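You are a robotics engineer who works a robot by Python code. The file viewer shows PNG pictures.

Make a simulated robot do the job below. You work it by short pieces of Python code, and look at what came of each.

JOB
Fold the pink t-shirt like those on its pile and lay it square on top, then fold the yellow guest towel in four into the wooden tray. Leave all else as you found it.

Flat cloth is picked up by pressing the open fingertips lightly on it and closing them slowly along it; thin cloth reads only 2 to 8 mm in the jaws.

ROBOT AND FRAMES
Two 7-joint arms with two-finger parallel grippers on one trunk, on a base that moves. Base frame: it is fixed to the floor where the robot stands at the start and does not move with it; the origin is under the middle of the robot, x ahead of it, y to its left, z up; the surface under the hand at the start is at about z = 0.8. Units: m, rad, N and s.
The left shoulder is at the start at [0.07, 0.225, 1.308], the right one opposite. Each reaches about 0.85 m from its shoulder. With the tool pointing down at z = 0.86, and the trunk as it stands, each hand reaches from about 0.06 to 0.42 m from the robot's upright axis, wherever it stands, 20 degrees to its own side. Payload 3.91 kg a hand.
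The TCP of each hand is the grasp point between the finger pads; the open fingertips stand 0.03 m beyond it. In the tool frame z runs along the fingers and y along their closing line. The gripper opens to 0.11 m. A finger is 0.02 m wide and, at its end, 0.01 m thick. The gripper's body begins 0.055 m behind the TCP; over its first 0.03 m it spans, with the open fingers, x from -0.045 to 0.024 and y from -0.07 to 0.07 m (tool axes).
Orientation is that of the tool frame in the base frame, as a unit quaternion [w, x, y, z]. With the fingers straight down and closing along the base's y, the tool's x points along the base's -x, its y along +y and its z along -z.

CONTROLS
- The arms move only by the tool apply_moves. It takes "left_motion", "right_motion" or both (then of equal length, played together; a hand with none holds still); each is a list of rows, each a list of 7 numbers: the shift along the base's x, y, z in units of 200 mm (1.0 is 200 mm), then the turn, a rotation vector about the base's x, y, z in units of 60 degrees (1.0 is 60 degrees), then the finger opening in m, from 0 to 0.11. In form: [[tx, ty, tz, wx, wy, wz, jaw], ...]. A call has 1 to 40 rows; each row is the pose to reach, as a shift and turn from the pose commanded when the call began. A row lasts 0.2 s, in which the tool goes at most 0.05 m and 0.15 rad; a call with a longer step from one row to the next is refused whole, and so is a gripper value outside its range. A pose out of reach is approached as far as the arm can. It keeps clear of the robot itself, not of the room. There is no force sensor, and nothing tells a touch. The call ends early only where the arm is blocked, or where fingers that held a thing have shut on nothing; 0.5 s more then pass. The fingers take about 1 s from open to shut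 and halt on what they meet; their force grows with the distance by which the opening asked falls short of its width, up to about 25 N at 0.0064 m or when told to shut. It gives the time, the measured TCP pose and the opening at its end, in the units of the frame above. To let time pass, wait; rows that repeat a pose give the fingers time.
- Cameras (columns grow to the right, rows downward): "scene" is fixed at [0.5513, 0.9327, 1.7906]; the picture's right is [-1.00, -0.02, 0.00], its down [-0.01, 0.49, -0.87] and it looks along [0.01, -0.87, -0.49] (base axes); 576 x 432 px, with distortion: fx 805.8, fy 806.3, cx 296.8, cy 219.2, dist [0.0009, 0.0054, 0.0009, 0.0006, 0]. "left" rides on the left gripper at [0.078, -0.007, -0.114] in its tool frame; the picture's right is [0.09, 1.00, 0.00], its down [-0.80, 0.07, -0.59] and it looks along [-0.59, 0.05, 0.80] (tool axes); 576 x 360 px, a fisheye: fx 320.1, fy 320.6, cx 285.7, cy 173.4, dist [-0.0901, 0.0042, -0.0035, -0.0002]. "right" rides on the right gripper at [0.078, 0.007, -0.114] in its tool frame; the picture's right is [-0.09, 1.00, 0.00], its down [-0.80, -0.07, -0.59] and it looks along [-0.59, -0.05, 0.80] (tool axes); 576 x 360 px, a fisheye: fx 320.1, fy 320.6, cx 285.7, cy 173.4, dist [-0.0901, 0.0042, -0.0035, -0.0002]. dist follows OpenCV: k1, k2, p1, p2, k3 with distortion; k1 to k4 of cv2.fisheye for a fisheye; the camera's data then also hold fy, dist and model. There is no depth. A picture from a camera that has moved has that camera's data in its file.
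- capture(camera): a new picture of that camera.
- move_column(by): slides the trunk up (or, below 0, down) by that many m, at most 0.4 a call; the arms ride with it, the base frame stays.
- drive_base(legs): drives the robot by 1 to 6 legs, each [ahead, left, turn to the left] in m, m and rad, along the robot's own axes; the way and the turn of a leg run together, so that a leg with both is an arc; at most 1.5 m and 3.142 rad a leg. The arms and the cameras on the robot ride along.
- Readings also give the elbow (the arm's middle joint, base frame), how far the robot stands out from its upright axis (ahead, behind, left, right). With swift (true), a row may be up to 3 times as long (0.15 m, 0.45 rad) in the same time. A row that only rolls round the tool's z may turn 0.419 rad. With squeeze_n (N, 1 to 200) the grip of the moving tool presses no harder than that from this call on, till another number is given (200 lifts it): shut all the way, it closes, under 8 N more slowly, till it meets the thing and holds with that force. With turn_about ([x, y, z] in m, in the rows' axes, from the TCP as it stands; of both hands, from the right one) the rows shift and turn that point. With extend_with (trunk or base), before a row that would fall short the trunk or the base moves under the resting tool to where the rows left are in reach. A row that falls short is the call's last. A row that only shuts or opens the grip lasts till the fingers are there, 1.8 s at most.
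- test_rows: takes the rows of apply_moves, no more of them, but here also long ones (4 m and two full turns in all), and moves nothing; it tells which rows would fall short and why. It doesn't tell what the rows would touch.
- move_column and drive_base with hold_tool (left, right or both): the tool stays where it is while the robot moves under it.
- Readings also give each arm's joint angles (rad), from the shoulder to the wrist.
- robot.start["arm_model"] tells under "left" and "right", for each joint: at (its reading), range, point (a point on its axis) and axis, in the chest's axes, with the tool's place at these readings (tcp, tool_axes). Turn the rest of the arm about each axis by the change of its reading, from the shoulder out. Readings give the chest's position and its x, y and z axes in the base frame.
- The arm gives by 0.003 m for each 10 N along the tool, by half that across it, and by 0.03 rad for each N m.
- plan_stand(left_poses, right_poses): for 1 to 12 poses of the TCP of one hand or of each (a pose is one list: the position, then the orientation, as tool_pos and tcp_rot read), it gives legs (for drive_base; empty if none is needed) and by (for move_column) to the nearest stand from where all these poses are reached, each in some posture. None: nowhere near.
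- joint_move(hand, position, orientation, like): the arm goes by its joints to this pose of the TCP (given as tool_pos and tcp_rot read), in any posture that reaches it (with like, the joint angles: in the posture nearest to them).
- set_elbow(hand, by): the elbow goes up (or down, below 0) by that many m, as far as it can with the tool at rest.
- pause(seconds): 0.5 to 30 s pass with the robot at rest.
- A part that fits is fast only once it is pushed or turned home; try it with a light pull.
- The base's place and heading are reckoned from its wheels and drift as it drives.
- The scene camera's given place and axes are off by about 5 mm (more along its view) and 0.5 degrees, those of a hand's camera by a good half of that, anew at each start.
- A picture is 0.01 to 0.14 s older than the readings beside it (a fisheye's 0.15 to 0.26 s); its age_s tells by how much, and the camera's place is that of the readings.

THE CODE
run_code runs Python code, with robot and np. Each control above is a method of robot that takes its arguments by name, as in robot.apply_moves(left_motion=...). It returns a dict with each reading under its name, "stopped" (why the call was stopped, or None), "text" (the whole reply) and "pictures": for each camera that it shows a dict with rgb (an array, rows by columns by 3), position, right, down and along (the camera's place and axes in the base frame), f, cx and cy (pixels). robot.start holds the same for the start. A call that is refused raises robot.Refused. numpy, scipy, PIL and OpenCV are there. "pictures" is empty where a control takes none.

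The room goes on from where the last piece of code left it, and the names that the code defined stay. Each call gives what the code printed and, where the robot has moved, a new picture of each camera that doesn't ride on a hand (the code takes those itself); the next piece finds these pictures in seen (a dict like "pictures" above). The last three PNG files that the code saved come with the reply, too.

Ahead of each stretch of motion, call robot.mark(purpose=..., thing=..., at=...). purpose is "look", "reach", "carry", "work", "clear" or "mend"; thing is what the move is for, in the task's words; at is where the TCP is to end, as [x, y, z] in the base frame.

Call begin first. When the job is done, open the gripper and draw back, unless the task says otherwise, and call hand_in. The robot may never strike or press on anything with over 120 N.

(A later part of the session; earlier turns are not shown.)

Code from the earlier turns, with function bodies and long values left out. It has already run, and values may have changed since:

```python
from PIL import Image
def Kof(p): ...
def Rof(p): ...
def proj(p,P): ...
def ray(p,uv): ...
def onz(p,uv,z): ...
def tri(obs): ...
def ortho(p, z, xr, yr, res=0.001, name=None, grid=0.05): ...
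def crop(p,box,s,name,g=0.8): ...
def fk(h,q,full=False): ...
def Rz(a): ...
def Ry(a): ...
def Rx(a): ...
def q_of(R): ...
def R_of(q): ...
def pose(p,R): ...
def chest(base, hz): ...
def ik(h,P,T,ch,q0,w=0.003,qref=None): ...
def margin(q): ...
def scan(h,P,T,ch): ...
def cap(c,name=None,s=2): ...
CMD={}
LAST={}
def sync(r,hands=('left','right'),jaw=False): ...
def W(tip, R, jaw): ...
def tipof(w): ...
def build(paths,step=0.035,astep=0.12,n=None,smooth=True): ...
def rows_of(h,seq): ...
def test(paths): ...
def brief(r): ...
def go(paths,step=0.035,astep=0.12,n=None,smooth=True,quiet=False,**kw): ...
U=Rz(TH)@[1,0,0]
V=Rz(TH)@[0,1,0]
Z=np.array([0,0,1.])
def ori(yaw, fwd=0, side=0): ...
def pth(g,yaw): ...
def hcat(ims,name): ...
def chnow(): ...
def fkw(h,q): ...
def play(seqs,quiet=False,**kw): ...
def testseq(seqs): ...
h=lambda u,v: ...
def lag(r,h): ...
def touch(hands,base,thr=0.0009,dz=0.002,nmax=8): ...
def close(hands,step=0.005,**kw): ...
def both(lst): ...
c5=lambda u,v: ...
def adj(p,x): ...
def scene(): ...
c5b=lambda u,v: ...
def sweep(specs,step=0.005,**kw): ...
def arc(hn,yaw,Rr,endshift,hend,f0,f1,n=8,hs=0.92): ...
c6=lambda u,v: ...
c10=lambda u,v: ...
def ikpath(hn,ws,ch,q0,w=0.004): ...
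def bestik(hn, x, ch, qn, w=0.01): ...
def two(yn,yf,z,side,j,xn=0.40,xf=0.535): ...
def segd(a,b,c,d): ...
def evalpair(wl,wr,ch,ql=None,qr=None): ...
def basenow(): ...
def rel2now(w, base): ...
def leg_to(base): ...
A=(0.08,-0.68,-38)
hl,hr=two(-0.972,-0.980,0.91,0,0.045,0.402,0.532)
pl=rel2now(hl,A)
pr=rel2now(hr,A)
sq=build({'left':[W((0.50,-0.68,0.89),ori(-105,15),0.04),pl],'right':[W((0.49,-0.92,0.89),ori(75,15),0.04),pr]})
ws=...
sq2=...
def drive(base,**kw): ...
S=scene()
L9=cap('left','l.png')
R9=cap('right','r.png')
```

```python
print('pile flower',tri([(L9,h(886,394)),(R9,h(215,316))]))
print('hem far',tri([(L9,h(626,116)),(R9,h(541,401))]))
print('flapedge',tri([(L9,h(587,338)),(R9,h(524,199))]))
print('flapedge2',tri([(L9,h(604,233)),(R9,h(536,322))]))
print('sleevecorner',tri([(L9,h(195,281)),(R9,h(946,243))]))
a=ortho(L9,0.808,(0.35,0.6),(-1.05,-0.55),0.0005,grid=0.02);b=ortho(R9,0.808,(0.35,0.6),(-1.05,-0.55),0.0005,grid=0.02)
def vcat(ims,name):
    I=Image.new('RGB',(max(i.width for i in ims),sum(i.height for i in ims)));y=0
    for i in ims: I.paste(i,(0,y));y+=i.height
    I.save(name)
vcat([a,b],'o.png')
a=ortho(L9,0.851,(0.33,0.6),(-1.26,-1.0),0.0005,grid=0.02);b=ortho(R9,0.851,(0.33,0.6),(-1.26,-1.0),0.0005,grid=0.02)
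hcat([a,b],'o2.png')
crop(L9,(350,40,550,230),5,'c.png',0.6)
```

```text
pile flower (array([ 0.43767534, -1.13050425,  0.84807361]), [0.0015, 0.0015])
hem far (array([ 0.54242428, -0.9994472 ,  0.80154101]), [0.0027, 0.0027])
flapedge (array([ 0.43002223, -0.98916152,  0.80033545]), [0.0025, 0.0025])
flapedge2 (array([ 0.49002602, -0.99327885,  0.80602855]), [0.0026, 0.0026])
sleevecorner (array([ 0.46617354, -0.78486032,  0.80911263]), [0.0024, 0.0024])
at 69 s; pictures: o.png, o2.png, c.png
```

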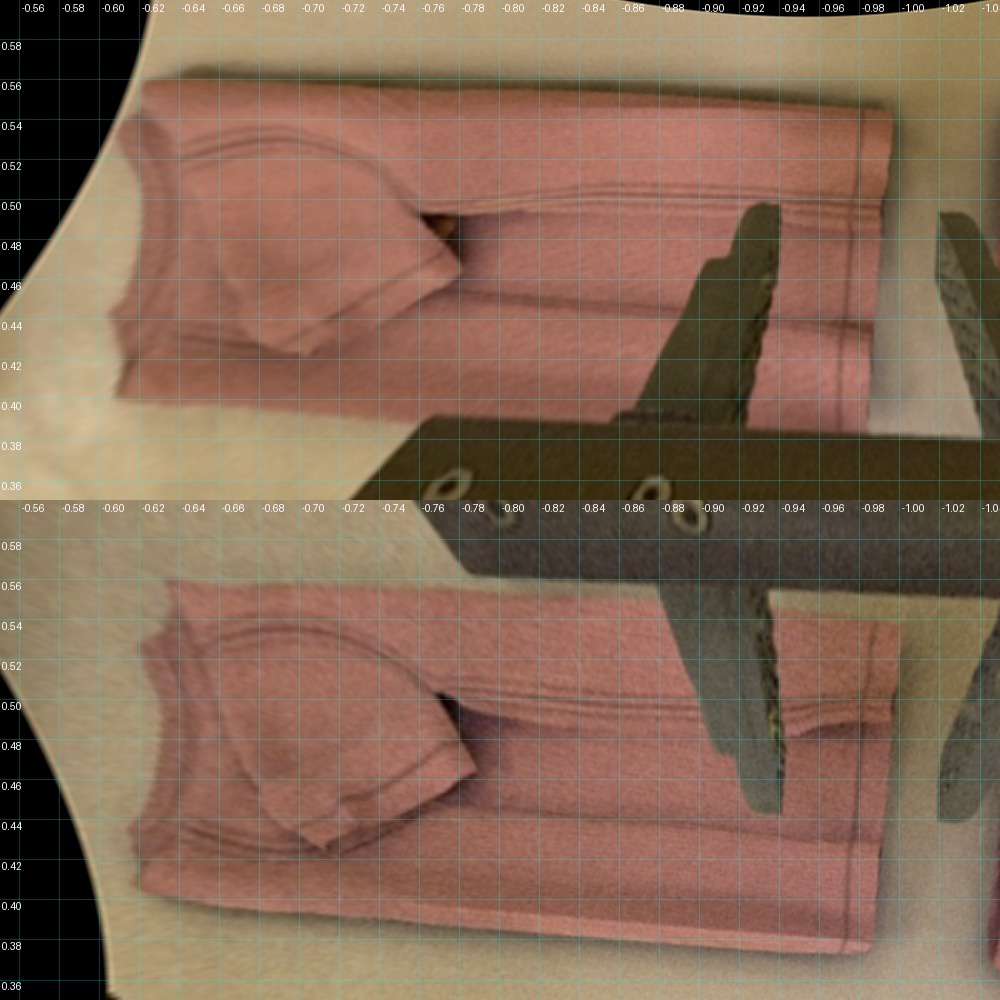

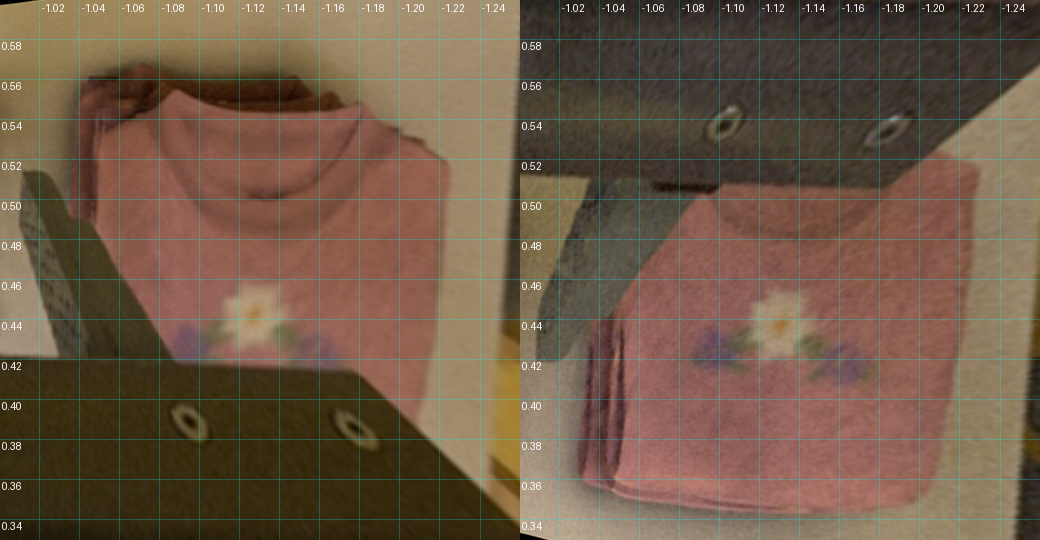

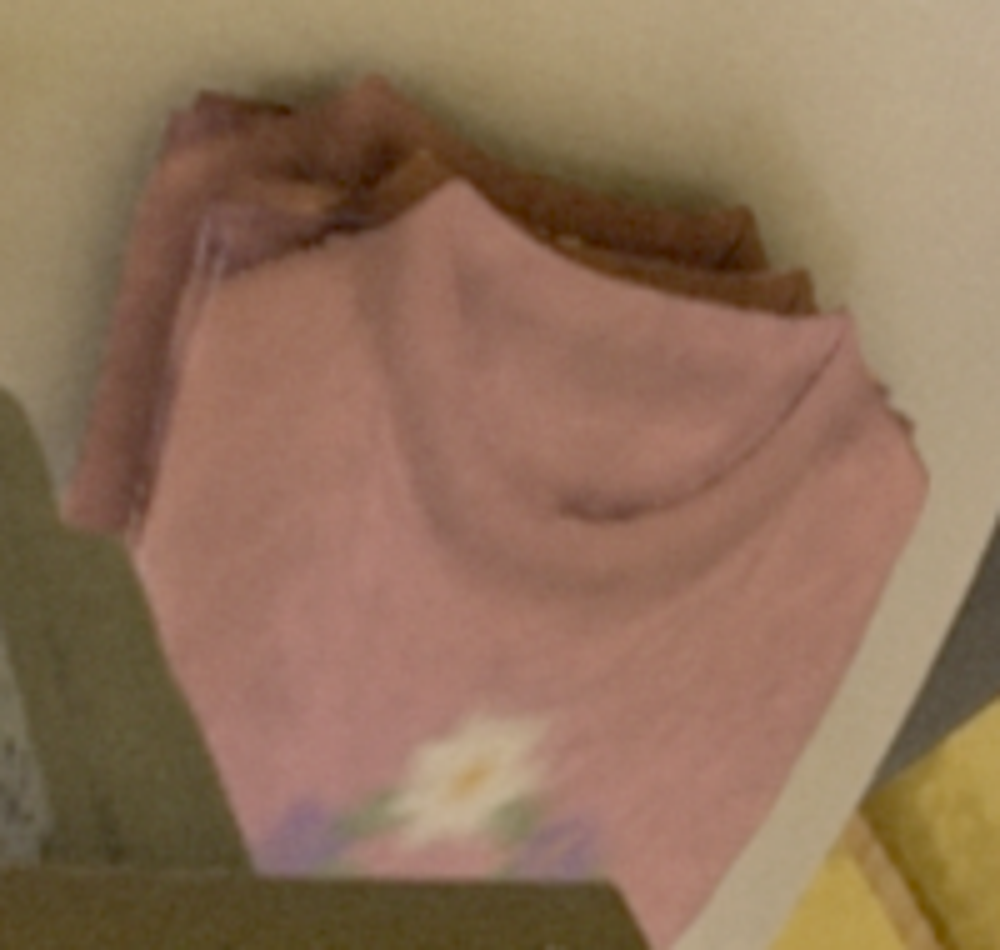

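```python
gl=np.array([0.524,-0.989,0.8015]); gr=np.array([0.398,-0.979,0.8015])
oL=lambda s:ori(-180,0,s); oR=lambda s:ori(0,0,s)
robot.mark(purpose='reach',thing='pink t-shirt',at=[0.524,-0.992,0.832])
sq=build({'left':[W(gl+0.025*Z,oL(6),0.038),W(gl,oL(6),0.038)],'right':[W(gr+0.025*Z,oR(6),0.038),W(gr,oR(6),0.038)]},step=[0.03,0.009])
print(testseq(sq)); r=play(sq)
def hands(box=(170,40,410,210),s=4,name='c.png'):
    global Lc,Rc_
    Lc=cap('left');Rc_=cap('right')
    f=lambda p:Image.fromarray(np.clip((p['rgb']/255.)**0.7*255*1.1,0,255).astype(np.uint8)).crop(box).resize(((box[2]-box[0])*s,(box[3]-box[1])*s),Image.BICUBIC)
    vcat([f(Lc),f(Rc_)],name)
hands()
```

```text
every row is in reach
left tip [ 0.5246 -0.9902  0.803 ] err [ 0.0005 -0.0011  0.0015] aerr 0.006 jaw 0.0374 q [1.344, -0.176, -2.161, 0.658, -1.145, 0.264, -0.03] el [0.456, -0.767, 1.229]
right tip [ 0.3983 -0.9798  0.8028] err [ 0.0003 -0.0008  0.0013] aerr 0.004 jaw 0.0378 q [1.293, 0.347, -1.894, 1.454, -1.073, -0.127, 2.07] el [0.168, -1.132, 1.221]
t 71.1 stopped None chest [0.0854, -0.68, 1.3057] base [0.0803, -0.6773, -0.652]
at 71 s; pictures: scene, c.png
```

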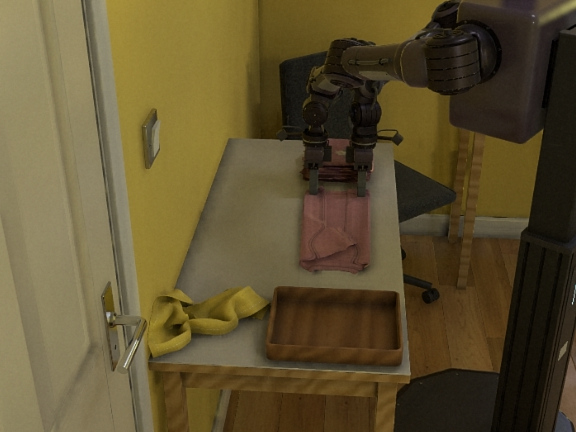

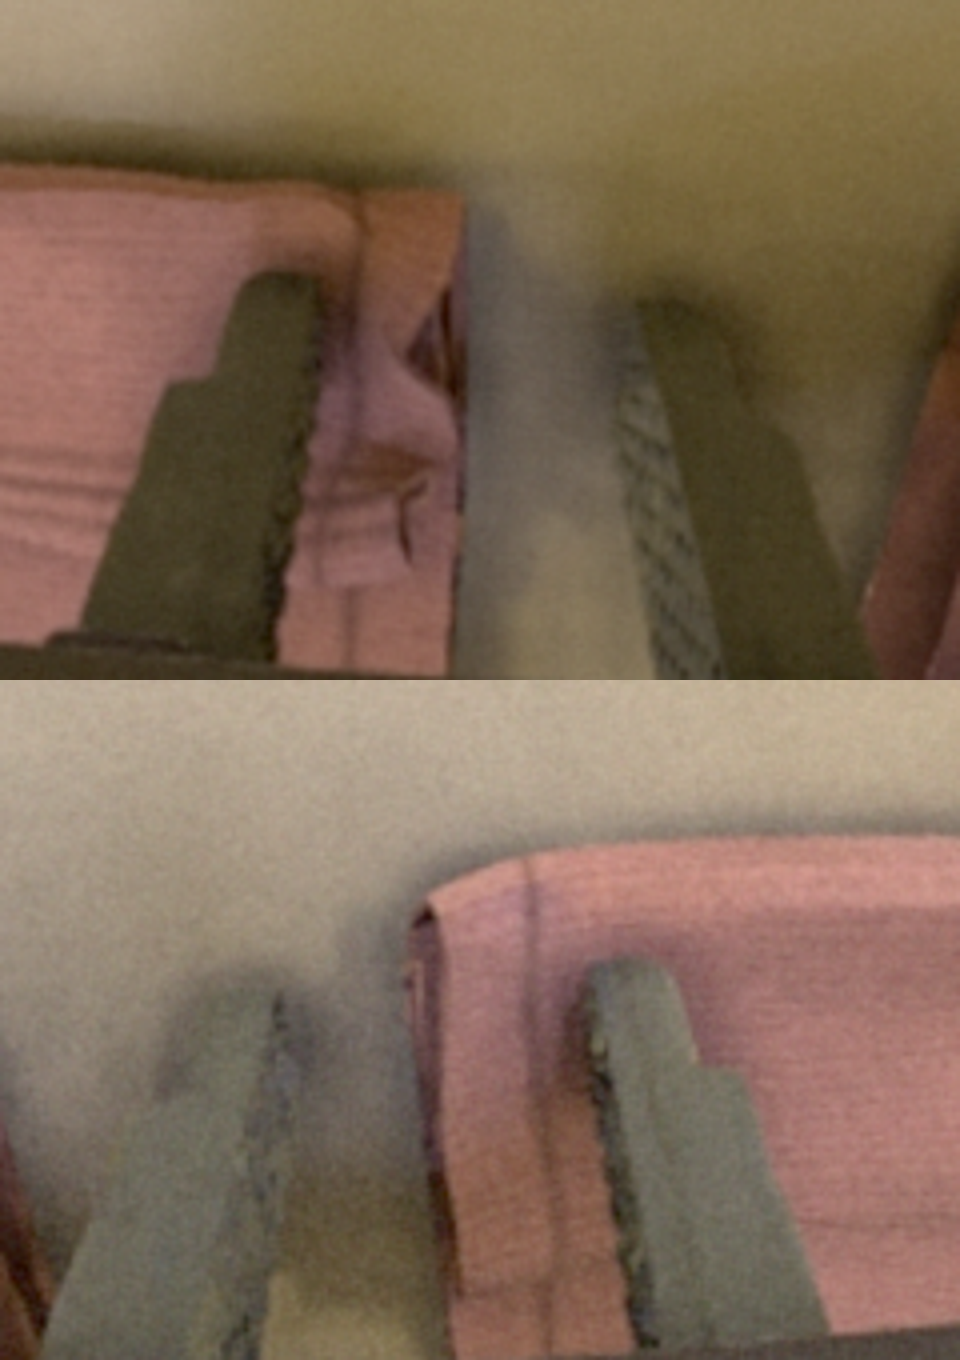

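```python
def sweep(specs,step=0.004,delay=2,end=0.004,**kw):
    j0=max(CMD[h][2] for h in specs); n=int(np.floor(j0/step+1e-6)); out={}
    for h,d in specs.items():
        p,R,j=CMD[h]; out[h]=[(p+np.array(d)*min(j*max(0,i+1-delay)/n,j-end)/2,R,j*max(0,1-(i+1)/n)) for i in range(n+delay-1)]
    return play(out,**kw)
robot.mark(purpose='work',thing='pink t-shirt',at=[0.525,-0.97,0.865])
r=sweep({'left':V,'right':V})
hands()
```

```text
left tip [ 0.5253 -0.9743  0.8041] err [ 0.0004 -0.002   0.0026] aerr 0.005 jaw 0.0043 q [1.368, -0.086, -2.121, 0.803, -1.138, 0.201, 0.007] el [0.478, -0.75, 1.236]
right tip [ 0.3997 -0.9625  0.8036] err [ 0.0006 -0.0003  0.0021] aerr 0.004 jaw 0.0041 q [1.283, 0.319, -1.885, 1.468, -1.084, -0.15, 2.105] el [0.174, -1.1269, 1.217]
t 73.8 stopped None chest [0.0851, -0.6803, 1.3056] base [0.0803, -0.6774, -0.652]
at 74 s; pictures: scene, c.png
```

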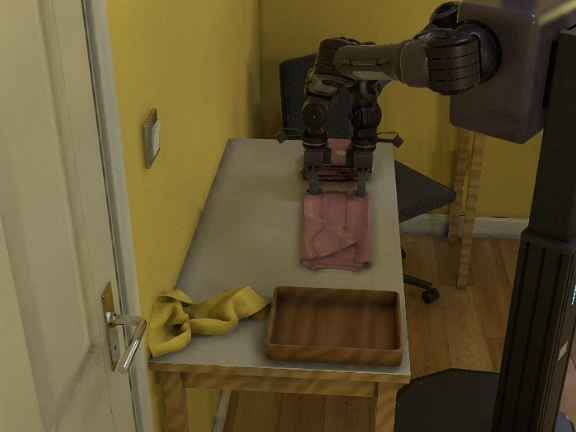

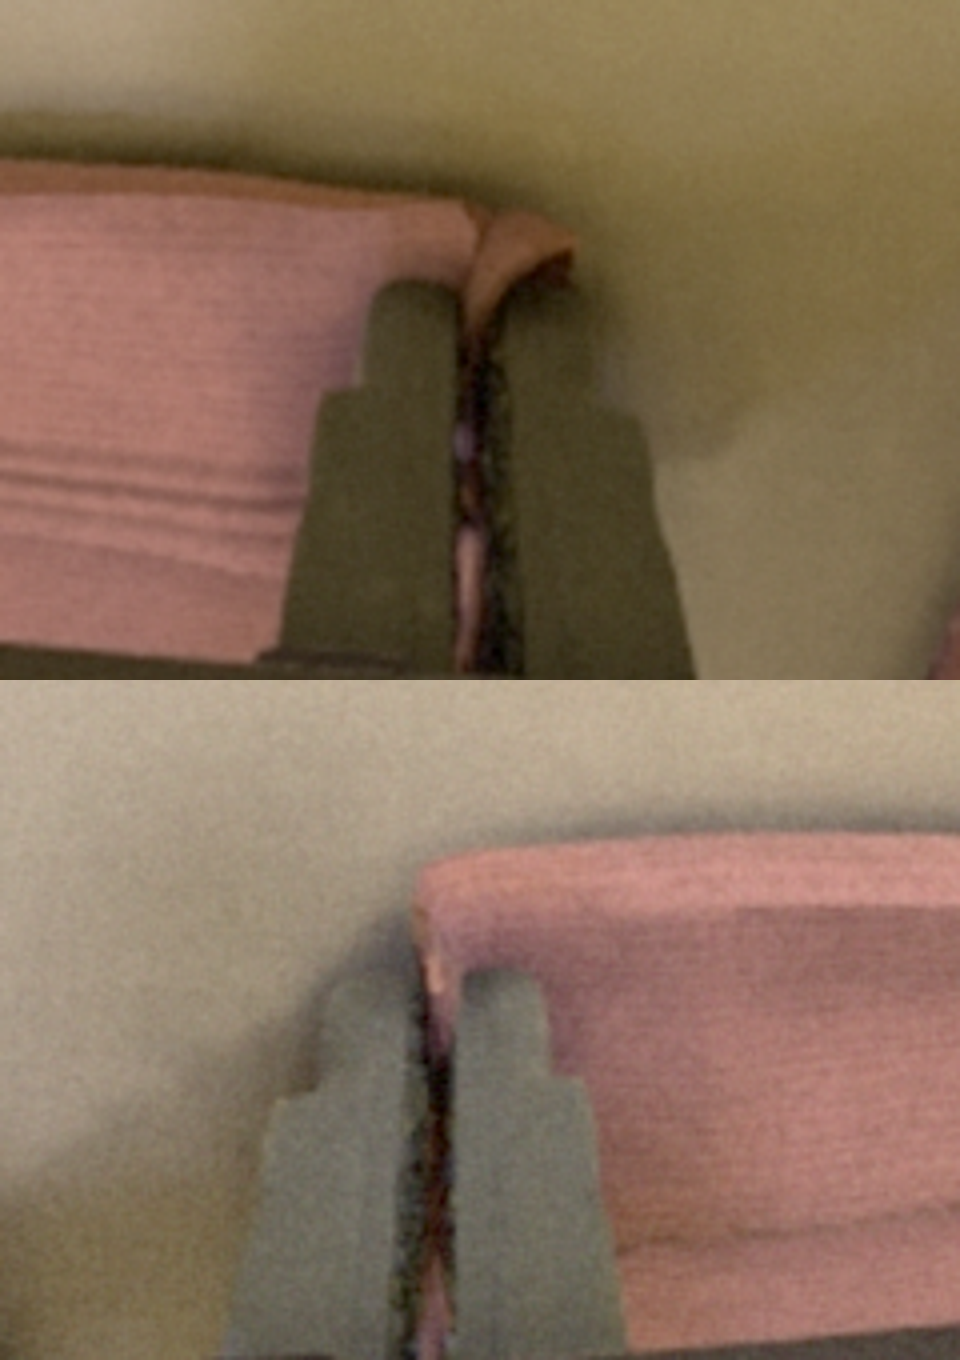

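```python
gl=tipof(CMD['left']);gr=tipof(CMD['right']); gl[2]=gr[2]=0.803
def bothV(lst): return {'left':[W(gl+a*U+b*V+c*Z,oL(s),j) for a,b,c,s,j in lst],'right':[W(gr+a*U+b*V+c*Z,oR(s),j) for a,b,c,s,j in lst]}
robot.mark(purpose='work',thing='pink t-shirt',at=[0.53,-0.9,0.96])
sq=build(bothV([(0,0.012,0.05,3,0),(0,0.073,0.127,0,0)]),step=0.02)
print(testseq(sq)); r=play(sq)
S=scene();crop(S,(250,110,420,290),5,'c2.png')
hands((100,0,476,230),3)
```

```text
every row is in reach
left tip [ 0.5288 -0.8987  0.9303] err [-0.0005  0.0005  0.0003] aerr 0.005 jaw 0.0041 q [1.655, 0.415, -1.955, 1.592, -1.22, 0.061, 0.199] el [0.561, -0.629, 1.324]
right tip [ 0.4033 -0.8885  0.9304] err [0.0002 0.0008 0.0004] aerr 0.005 jaw 0.004 q [1.597, 0.133, -1.866, 1.735, -1.281, -0.024, 2.571] el [0.226, -1.096, 1.31]
t 76.6 stopped None chest [0.0868, -0.6795, 1.3077] base [0.0803, -0.6773, -0.652]
at 77 s; pictures: scene, c2.png, c.png
```

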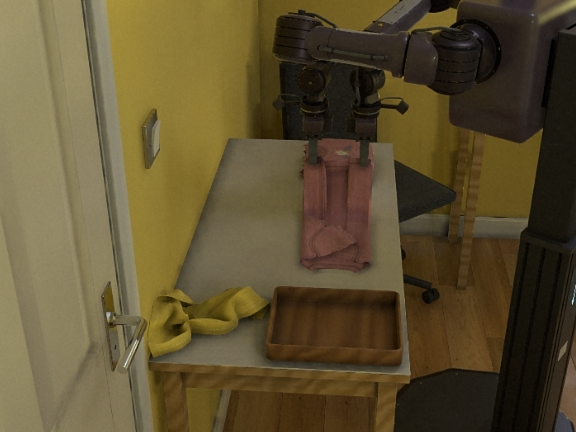

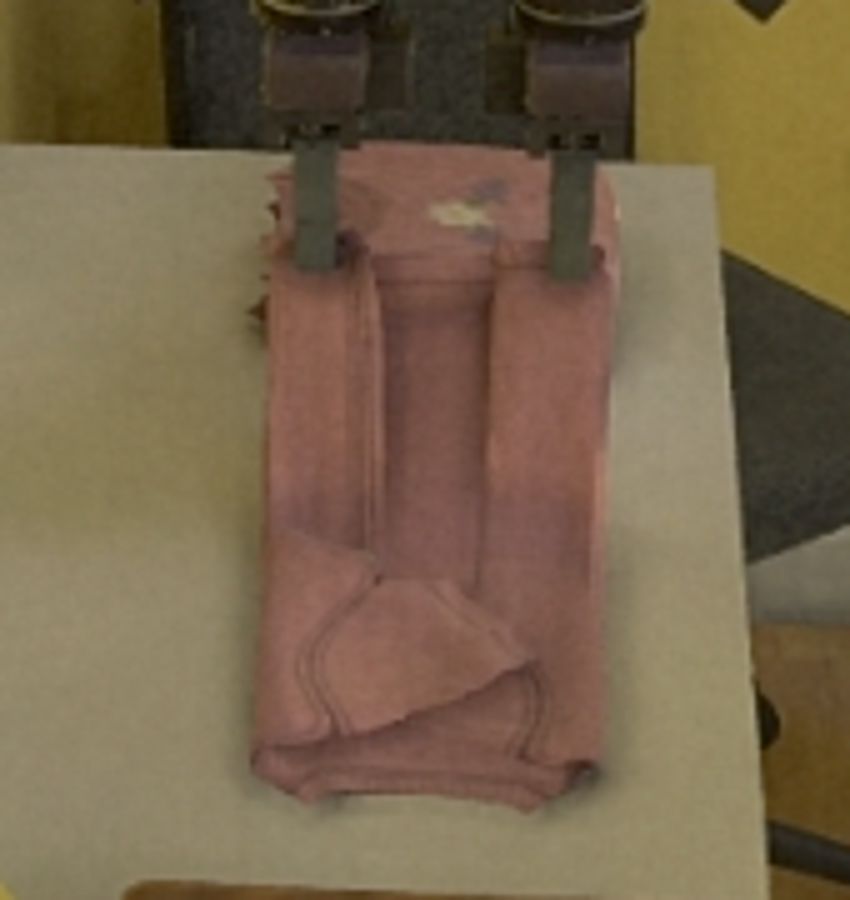

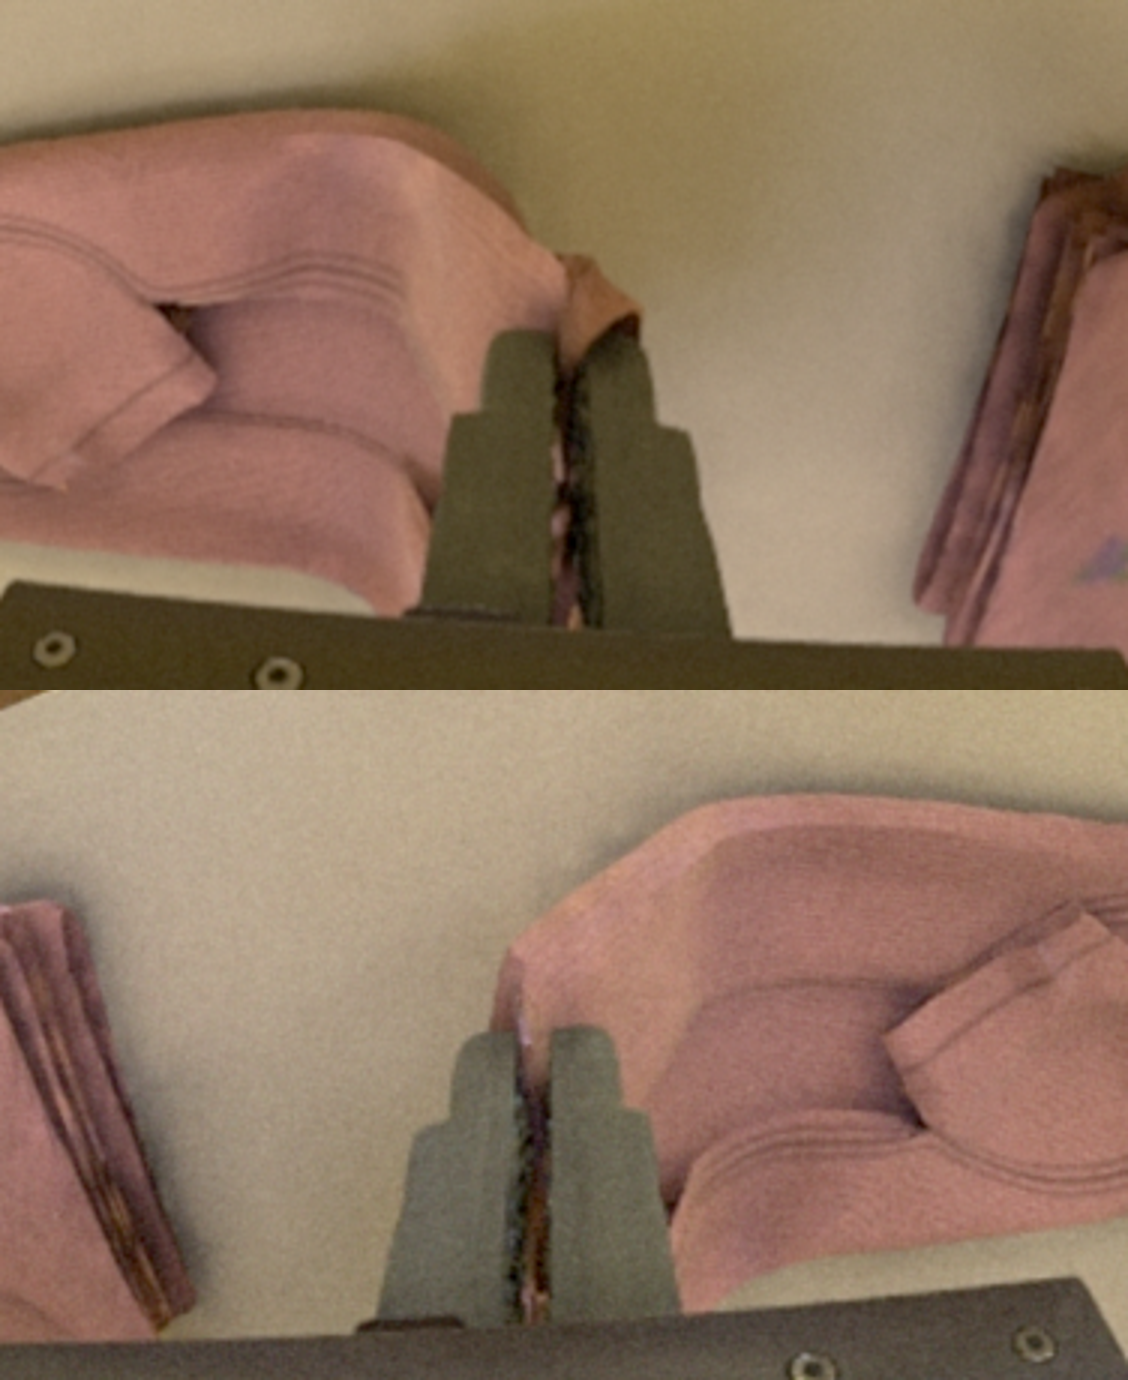

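```python
b=basenow(); B=(b[0]+0.19*V[0],b[1]+0.19*V[1],b[2])
robot.mark(purpose='work',thing='pink t-shirt',at=[0.542,-0.65,0.87])
r=drive(B)
gl=tipof(CMD['left']);gr=tipof(CMD['right']); gl[2]=gr[2]=0.803
sq=build(bothV([(0,0.04,0.08,-4,0),(0,0.056,0.04,-8,0)]),step=0.02)
print(testseq(sq)); r=play(sq)
S=scene();crop(S,(250,150,420,290),6,'c2.png')
hands((100,0,476,230),3)
```

```text
left tip [ 0.5425 -0.7049  0.9305] err [0. 0. 0.] aerr 0.0 jaw 0.0041 q [1.655, 0.415, -1.955, 1.592, -1.22, 0.061, 0.197] el [0.574, -0.436, 1.324]
right tip [ 0.4167 -0.6948  0.93  ] err [0. 0. 0.] aerr 0.0 jaw 0.004 q [1.595, 0.131, -1.868, 1.733, -1.281, -0.024, 2.571] el [0.239, -0.903, 1.309]
t 78.8 stopped None chest [0.0999, -0.4861, 1.3077] base [0.0963, -0.4826, -0.652]
every row is in reach
left tip [ 0.5454 -0.6494  0.843 ] err [-0.0004 -0.0005 -0.    ] aerr 0.003 jaw 0.0041 q [1.484, 0.663, -2.044, 1.726, -0.918, -0.157, 0.042] el [0.586, -0.362, 1.277]
right tip [ 0.4198 -0.6396  0.843 ] err [-0.0001 -0.0007 -0.    ] aerr 0.002 jaw 0.004 q [1.415, -0.187, -2.009, 1.471, -1.271, -0.183, 2.662] el [0.285, -0.821, 1.255]
t 80.9 stopped None chest [0.0999, -0.4861, 1.3077] base [0.0963, -0.4827, -0.652]
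at 81 s; pictures: scene, c2.png, c.png
```

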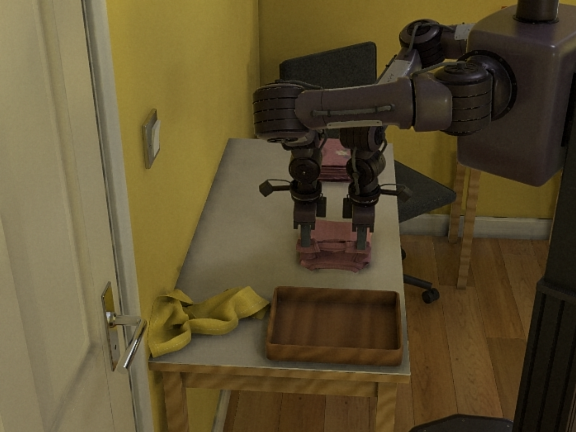

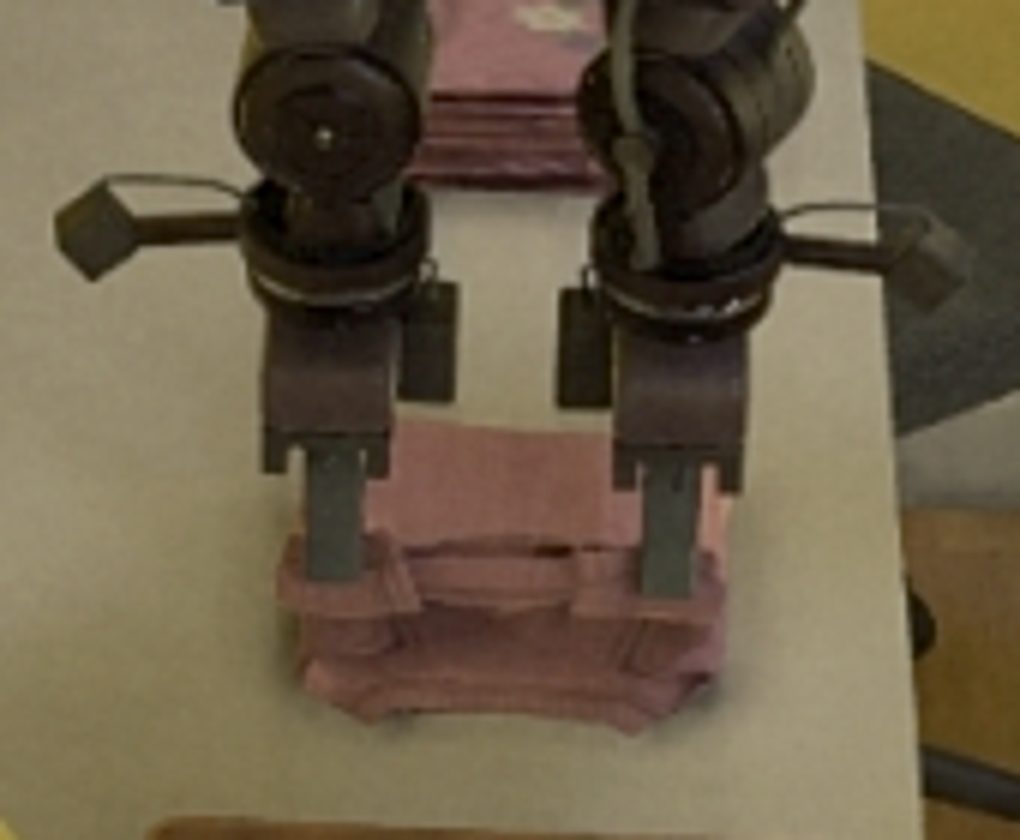

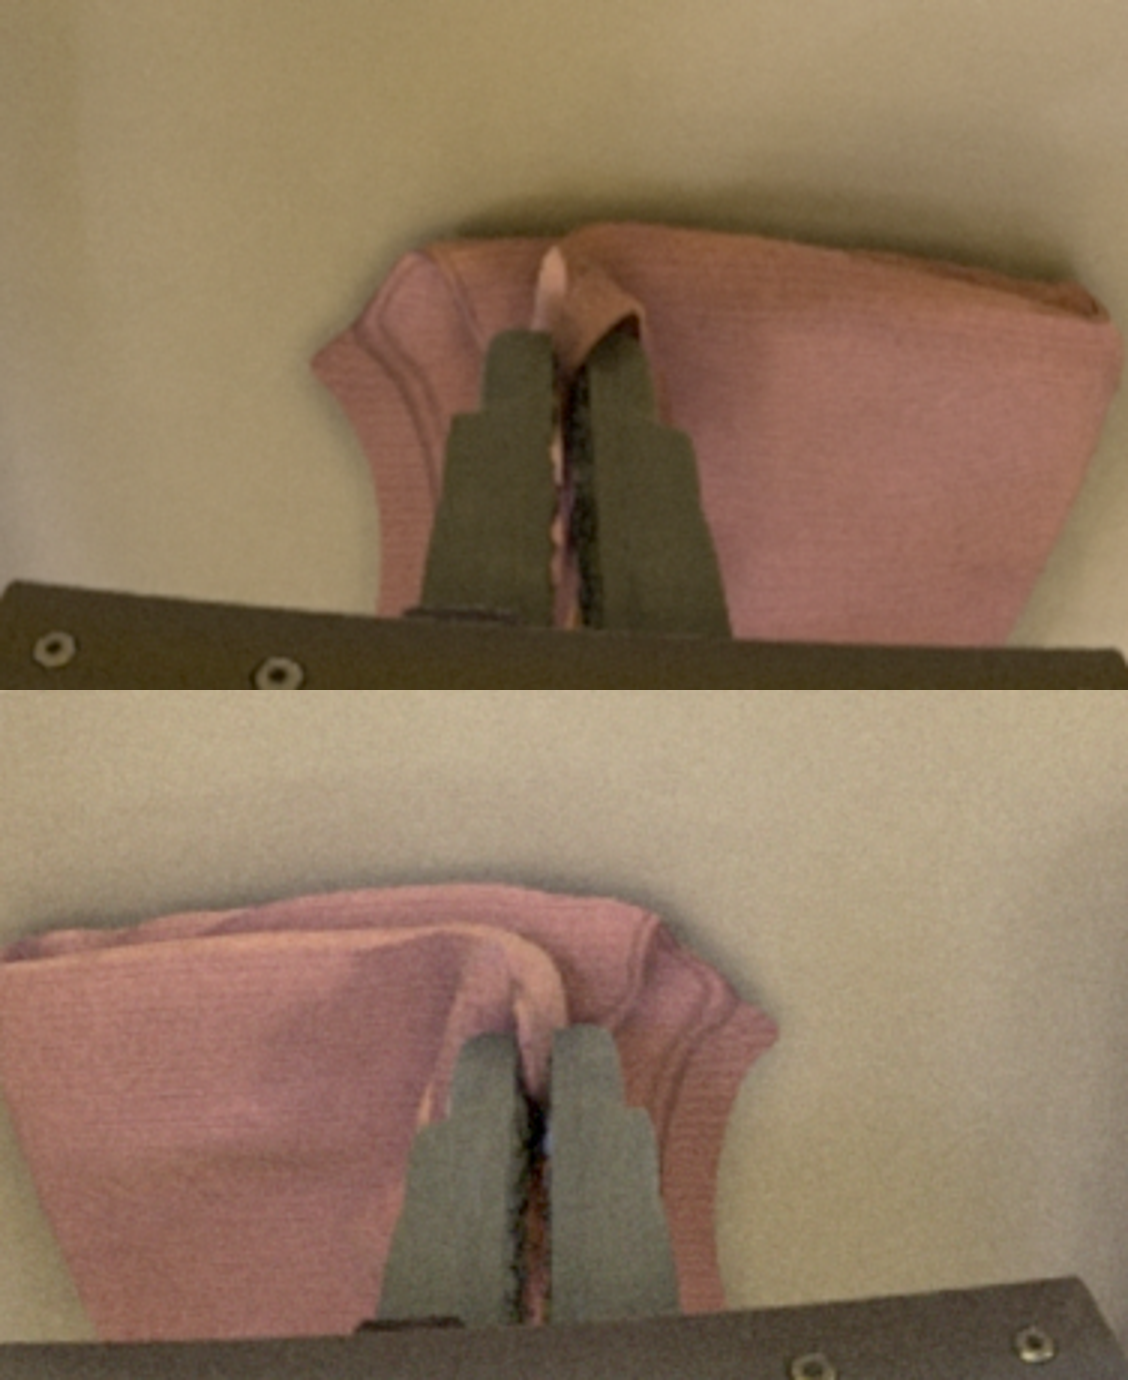

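```python
a=ortho(Lc,0.806,(0.38,0.6),(-0.85,-0.55),0.0003,grid=0.02);b=ortho(Rc_,0.806,(0.36,0.58),(-0.85,-0.55),0.0003,grid=0.02)
vcat([a,b],'o.png')
c3=lambda u,v:(100+u/3-.33,v/3-.33)
print(onz(Lc,[c3(310,363),c3(412,250),c3(1110,320)],0.806)); print(onz(Rc_,[c3(780,1032-690),c3(655,912-690),c3(0,955-690)],0.806))
print(Lc['position'],Rc_['position'])
```

```text
[[ 0.53485857 -0.60227976  0.806     ]
 [ 0.55865587 -0.62472523  0.806     ]
 [ 0.54540994 -0.80125979  0.806     ]]
[[ 0.43109796 -0.5989523   0.806     ]
 [ 0.40342422 -0.62213063  0.806     ]
 [ 0.38715535 -0.78493628  0.806     ]]
[ 0.6254 -0.6271  0.9841] [ 0.3432 -0.6076  0.9837]
at 81 s; pictures: o.png
```

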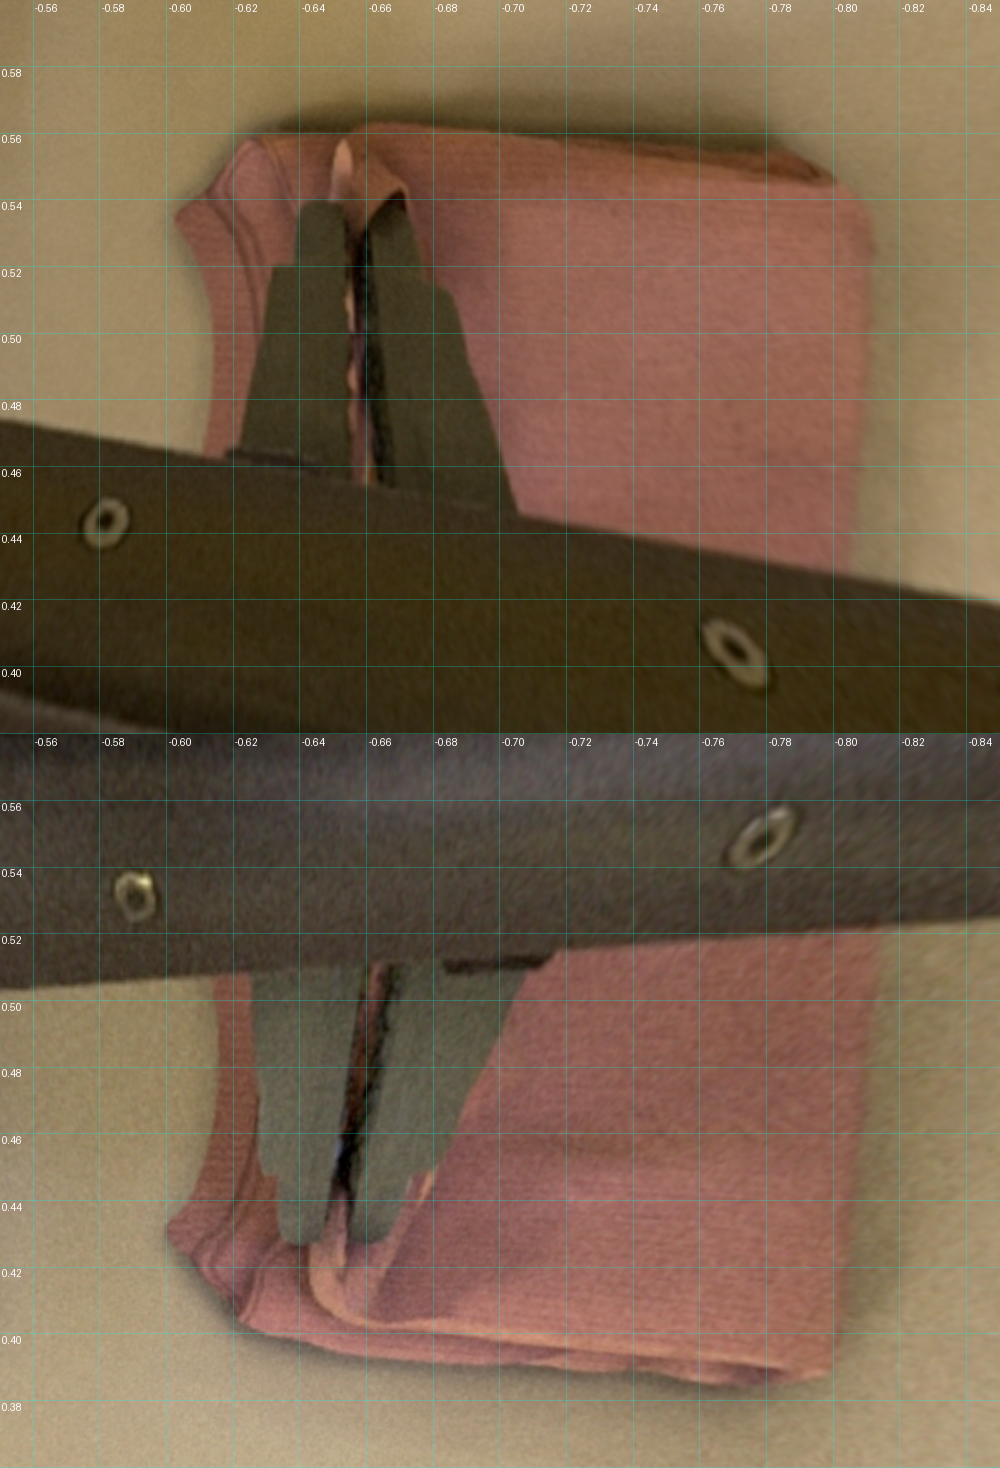

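```python
gl=np.array([0.541,-0.641,0.803]); gr=np.array([0.416,-0.634,0.803])
robot.mark(purpose='work',thing='pink t-shirt',at=[0.541,-0.636,0.846])
p=bothV([(0,0,0.014,-10,0)])
print(testseq(build(bothV([(0,0,0.014,-10,0),(0,0,0.014,-10,0.03),(0,0.012,0.045,-10,0.055),(0,0.012,0.0,-10,0.055),(0,-0.01,0.0,-10,0.0),(0,-0.04,0.1,0,0.0),(0,-0.15,0.22,0,0.0)]))))
r=go(p,step=0.012)
robot.mark(purpose='clear',thing='pink t-shirt',at=[0.541,-0.625,0.875])
r=go(bothV([(0,0,0.014,-10,0.024)]),n=[1],quiet=True)
r=go(bothV([(0,0.01,0.045,-10,0.055)]),step=0.012)
S=scene();crop(S,(270,190,400,290),8,'c2.png')
hands((100,0,476,230),3)
```

```text
every row is in reach
left tip [ 0.5405 -0.6409  0.8173] err [-0.0004 -0.      0.0004] aerr 0.005 jaw 0.0041 q [1.449, 0.684, -2.094, 1.726, -0.81, -0.187, 0.003] el [0.585, -0.354, 1.267]
right tip [ 0.4162 -0.6345  0.8168] err [ 0.0002 -0.0005 -0.0002] aerr 0.001 jaw 0.004 q [1.374, -0.248, -2.073, 1.401, -1.248, -0.199, 2.67] el [0.29, -0.803, 1.241]
t 82.6 stopped None chest [0.1, -0.4854, 1.3063] base [0.0963, -0.4827, -0.652]
left tip [ 0.5418 -0.631   0.8484] err [0.0001 0.     0.0004] aerr 0.006 jaw 0.0551 q [1.51, 0.752, -2.073, 1.822, -0.873, -0.187, 0.024] el [0.586, -0.335, 1.283]
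right tip [ 0.416  -0.6257  0.8475] err [-0.0005 -0.0017 -0.0005] aerr 0.003 jaw 0.055 q [1.419, -0.25, -2.007, 1.457, -1.319, -0.178, 2.714] el [0.293, -0.804, 1.255]
t 84.9 stopped None chest [0.1, -0.4853, 1.3063] base [0.0963, -0.4827, -0.652]
at 85 s; pictures: scene, c2.png, c.png
```

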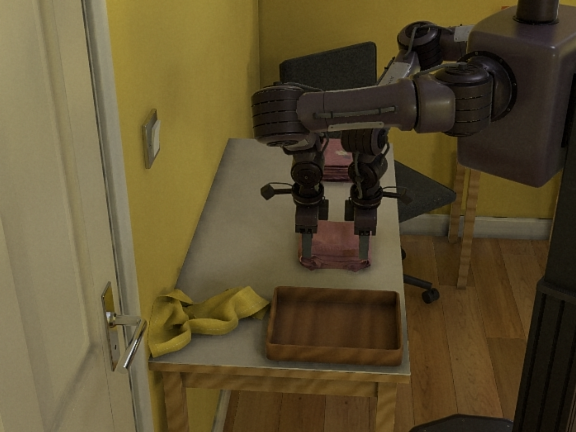

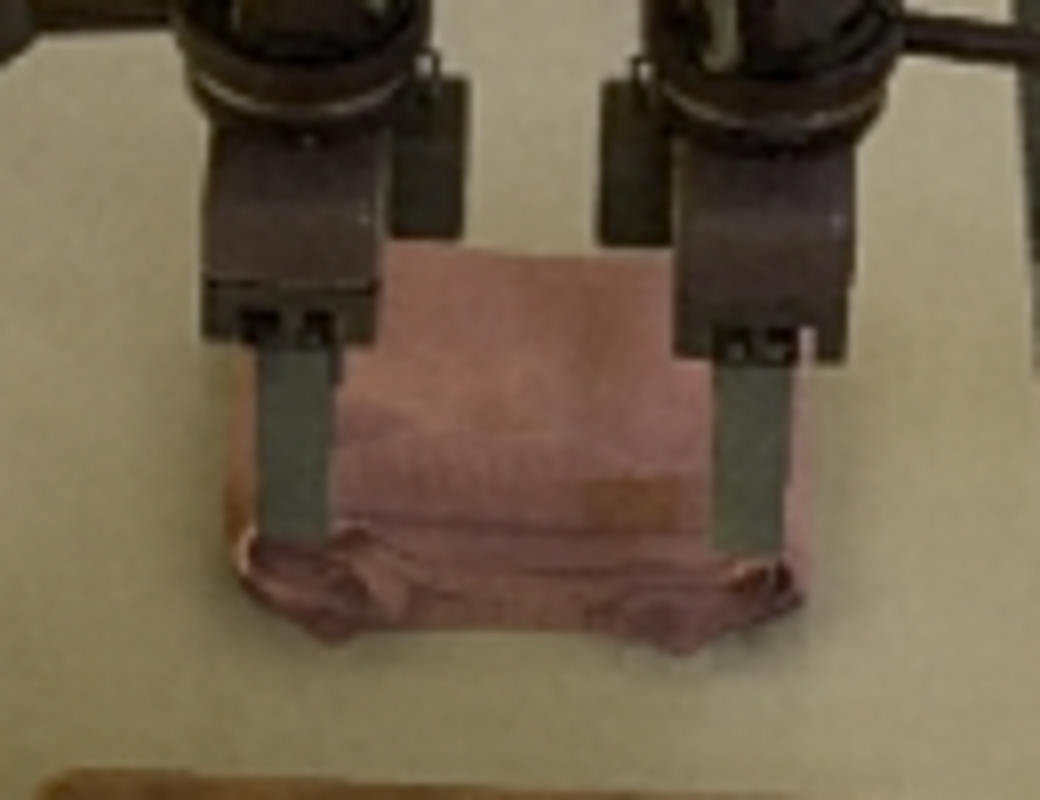

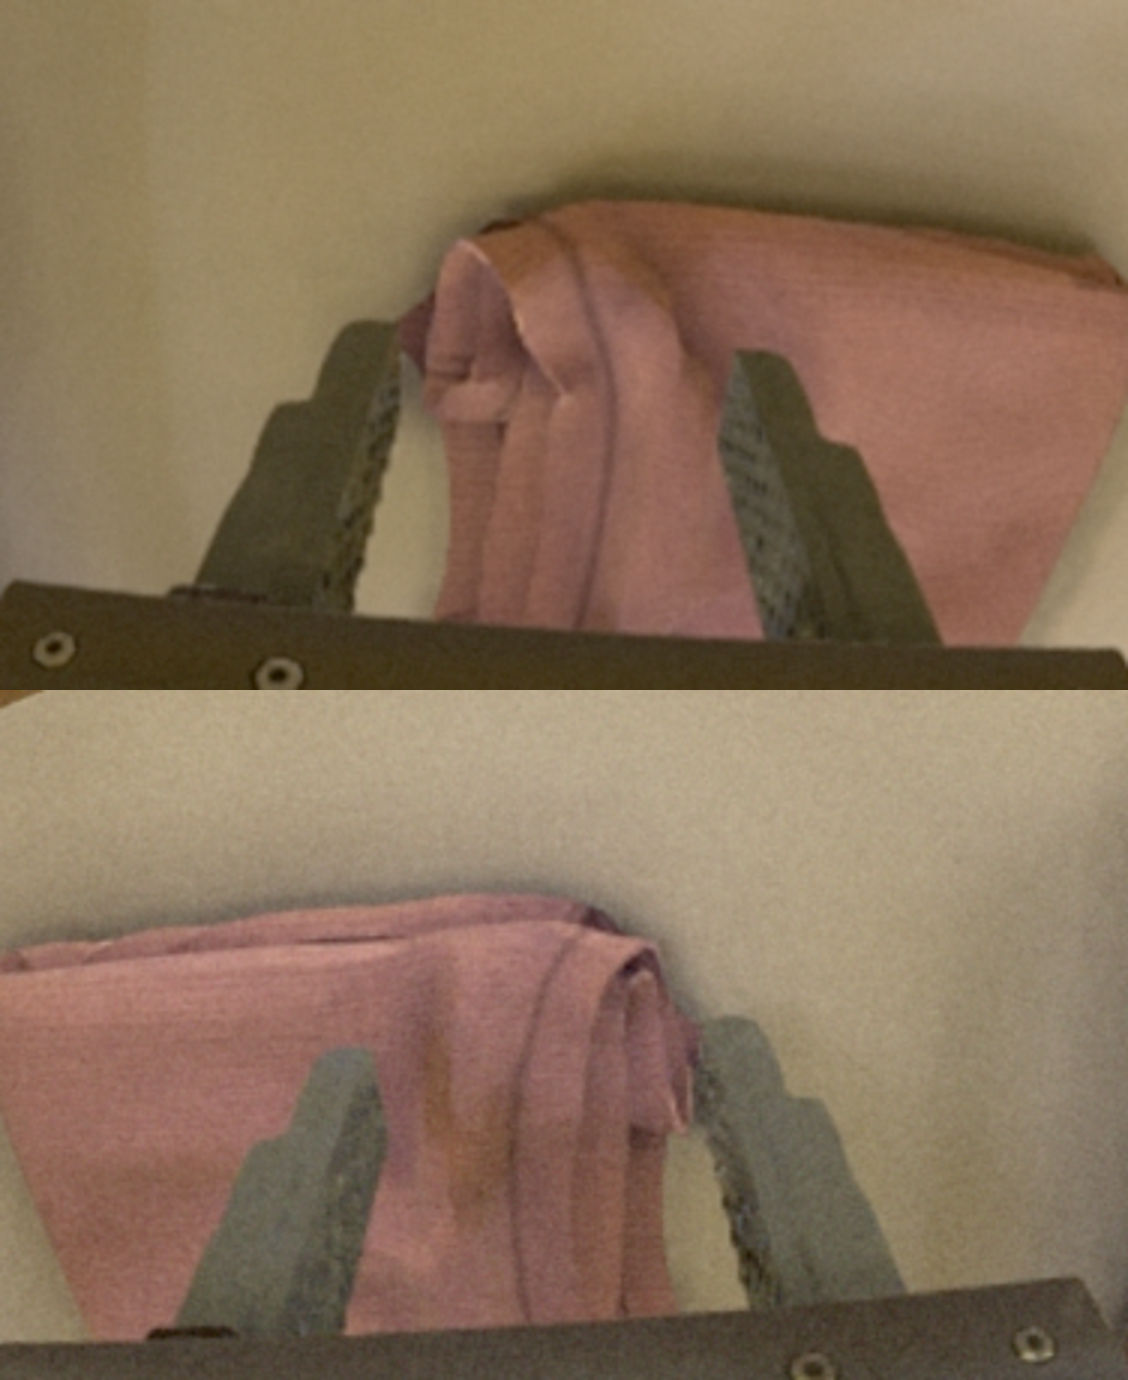

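```python
tilt=10; a_=V*np.cos(np.radians(tilt))-Z*np.sin(np.radians(tilt))
il=np.array([0.541,-0.656,0]); ir=np.array([0.417,-0.651,0])
def pin(i0,j,zmin=0.8075,up=0): 
    p=i0.copy(); p[2]=max(zmin,0.7992+(j+0.01)*np.sin(np.radians(tilt)))+up; return p+a_*j/2
robot.mark(purpose='reach',thing='pink t-shirt',at=[0.541,-0.62,0.836])
r=go({'left':[W(pin(il,0.062,up=0.022),oL(-tilt),0.062),W(pin(il,0.062),oL(-tilt),0.062)],'right':[W(pin(ir,0.062,up=0.022),oR(-tilt),0.062),W(pin(ir,0.062),oR(-tilt),0.062)]},step=[0.012,0.008])
hands((140,40,440,220),4)
```

```text
left tip [ 0.5427 -0.6262  0.8072] err [-0.0001 -0.0007  0.0008] aerr 0.005 jaw 0.0621 q [1.419, 0.721, -2.1, 1.731, -0.782, -0.209, -0.04] el [0.584, -0.342, 1.262]
right tip [ 0.4184 -0.6213  0.807 ] err [-0.0004 -0.0009  0.0007] aerr 0.003 jaw 0.0622 q [1.325, -0.284, -2.072, 1.337, -1.253, -0.222, 2.651] el [0.291, -0.79, 1.229]
t 86.3 stopped None chest [0.0996, -0.4852, 1.3074] base [0.0963, -0.4827, -0.652]
at 86 s; pictures: scene, c.png
```

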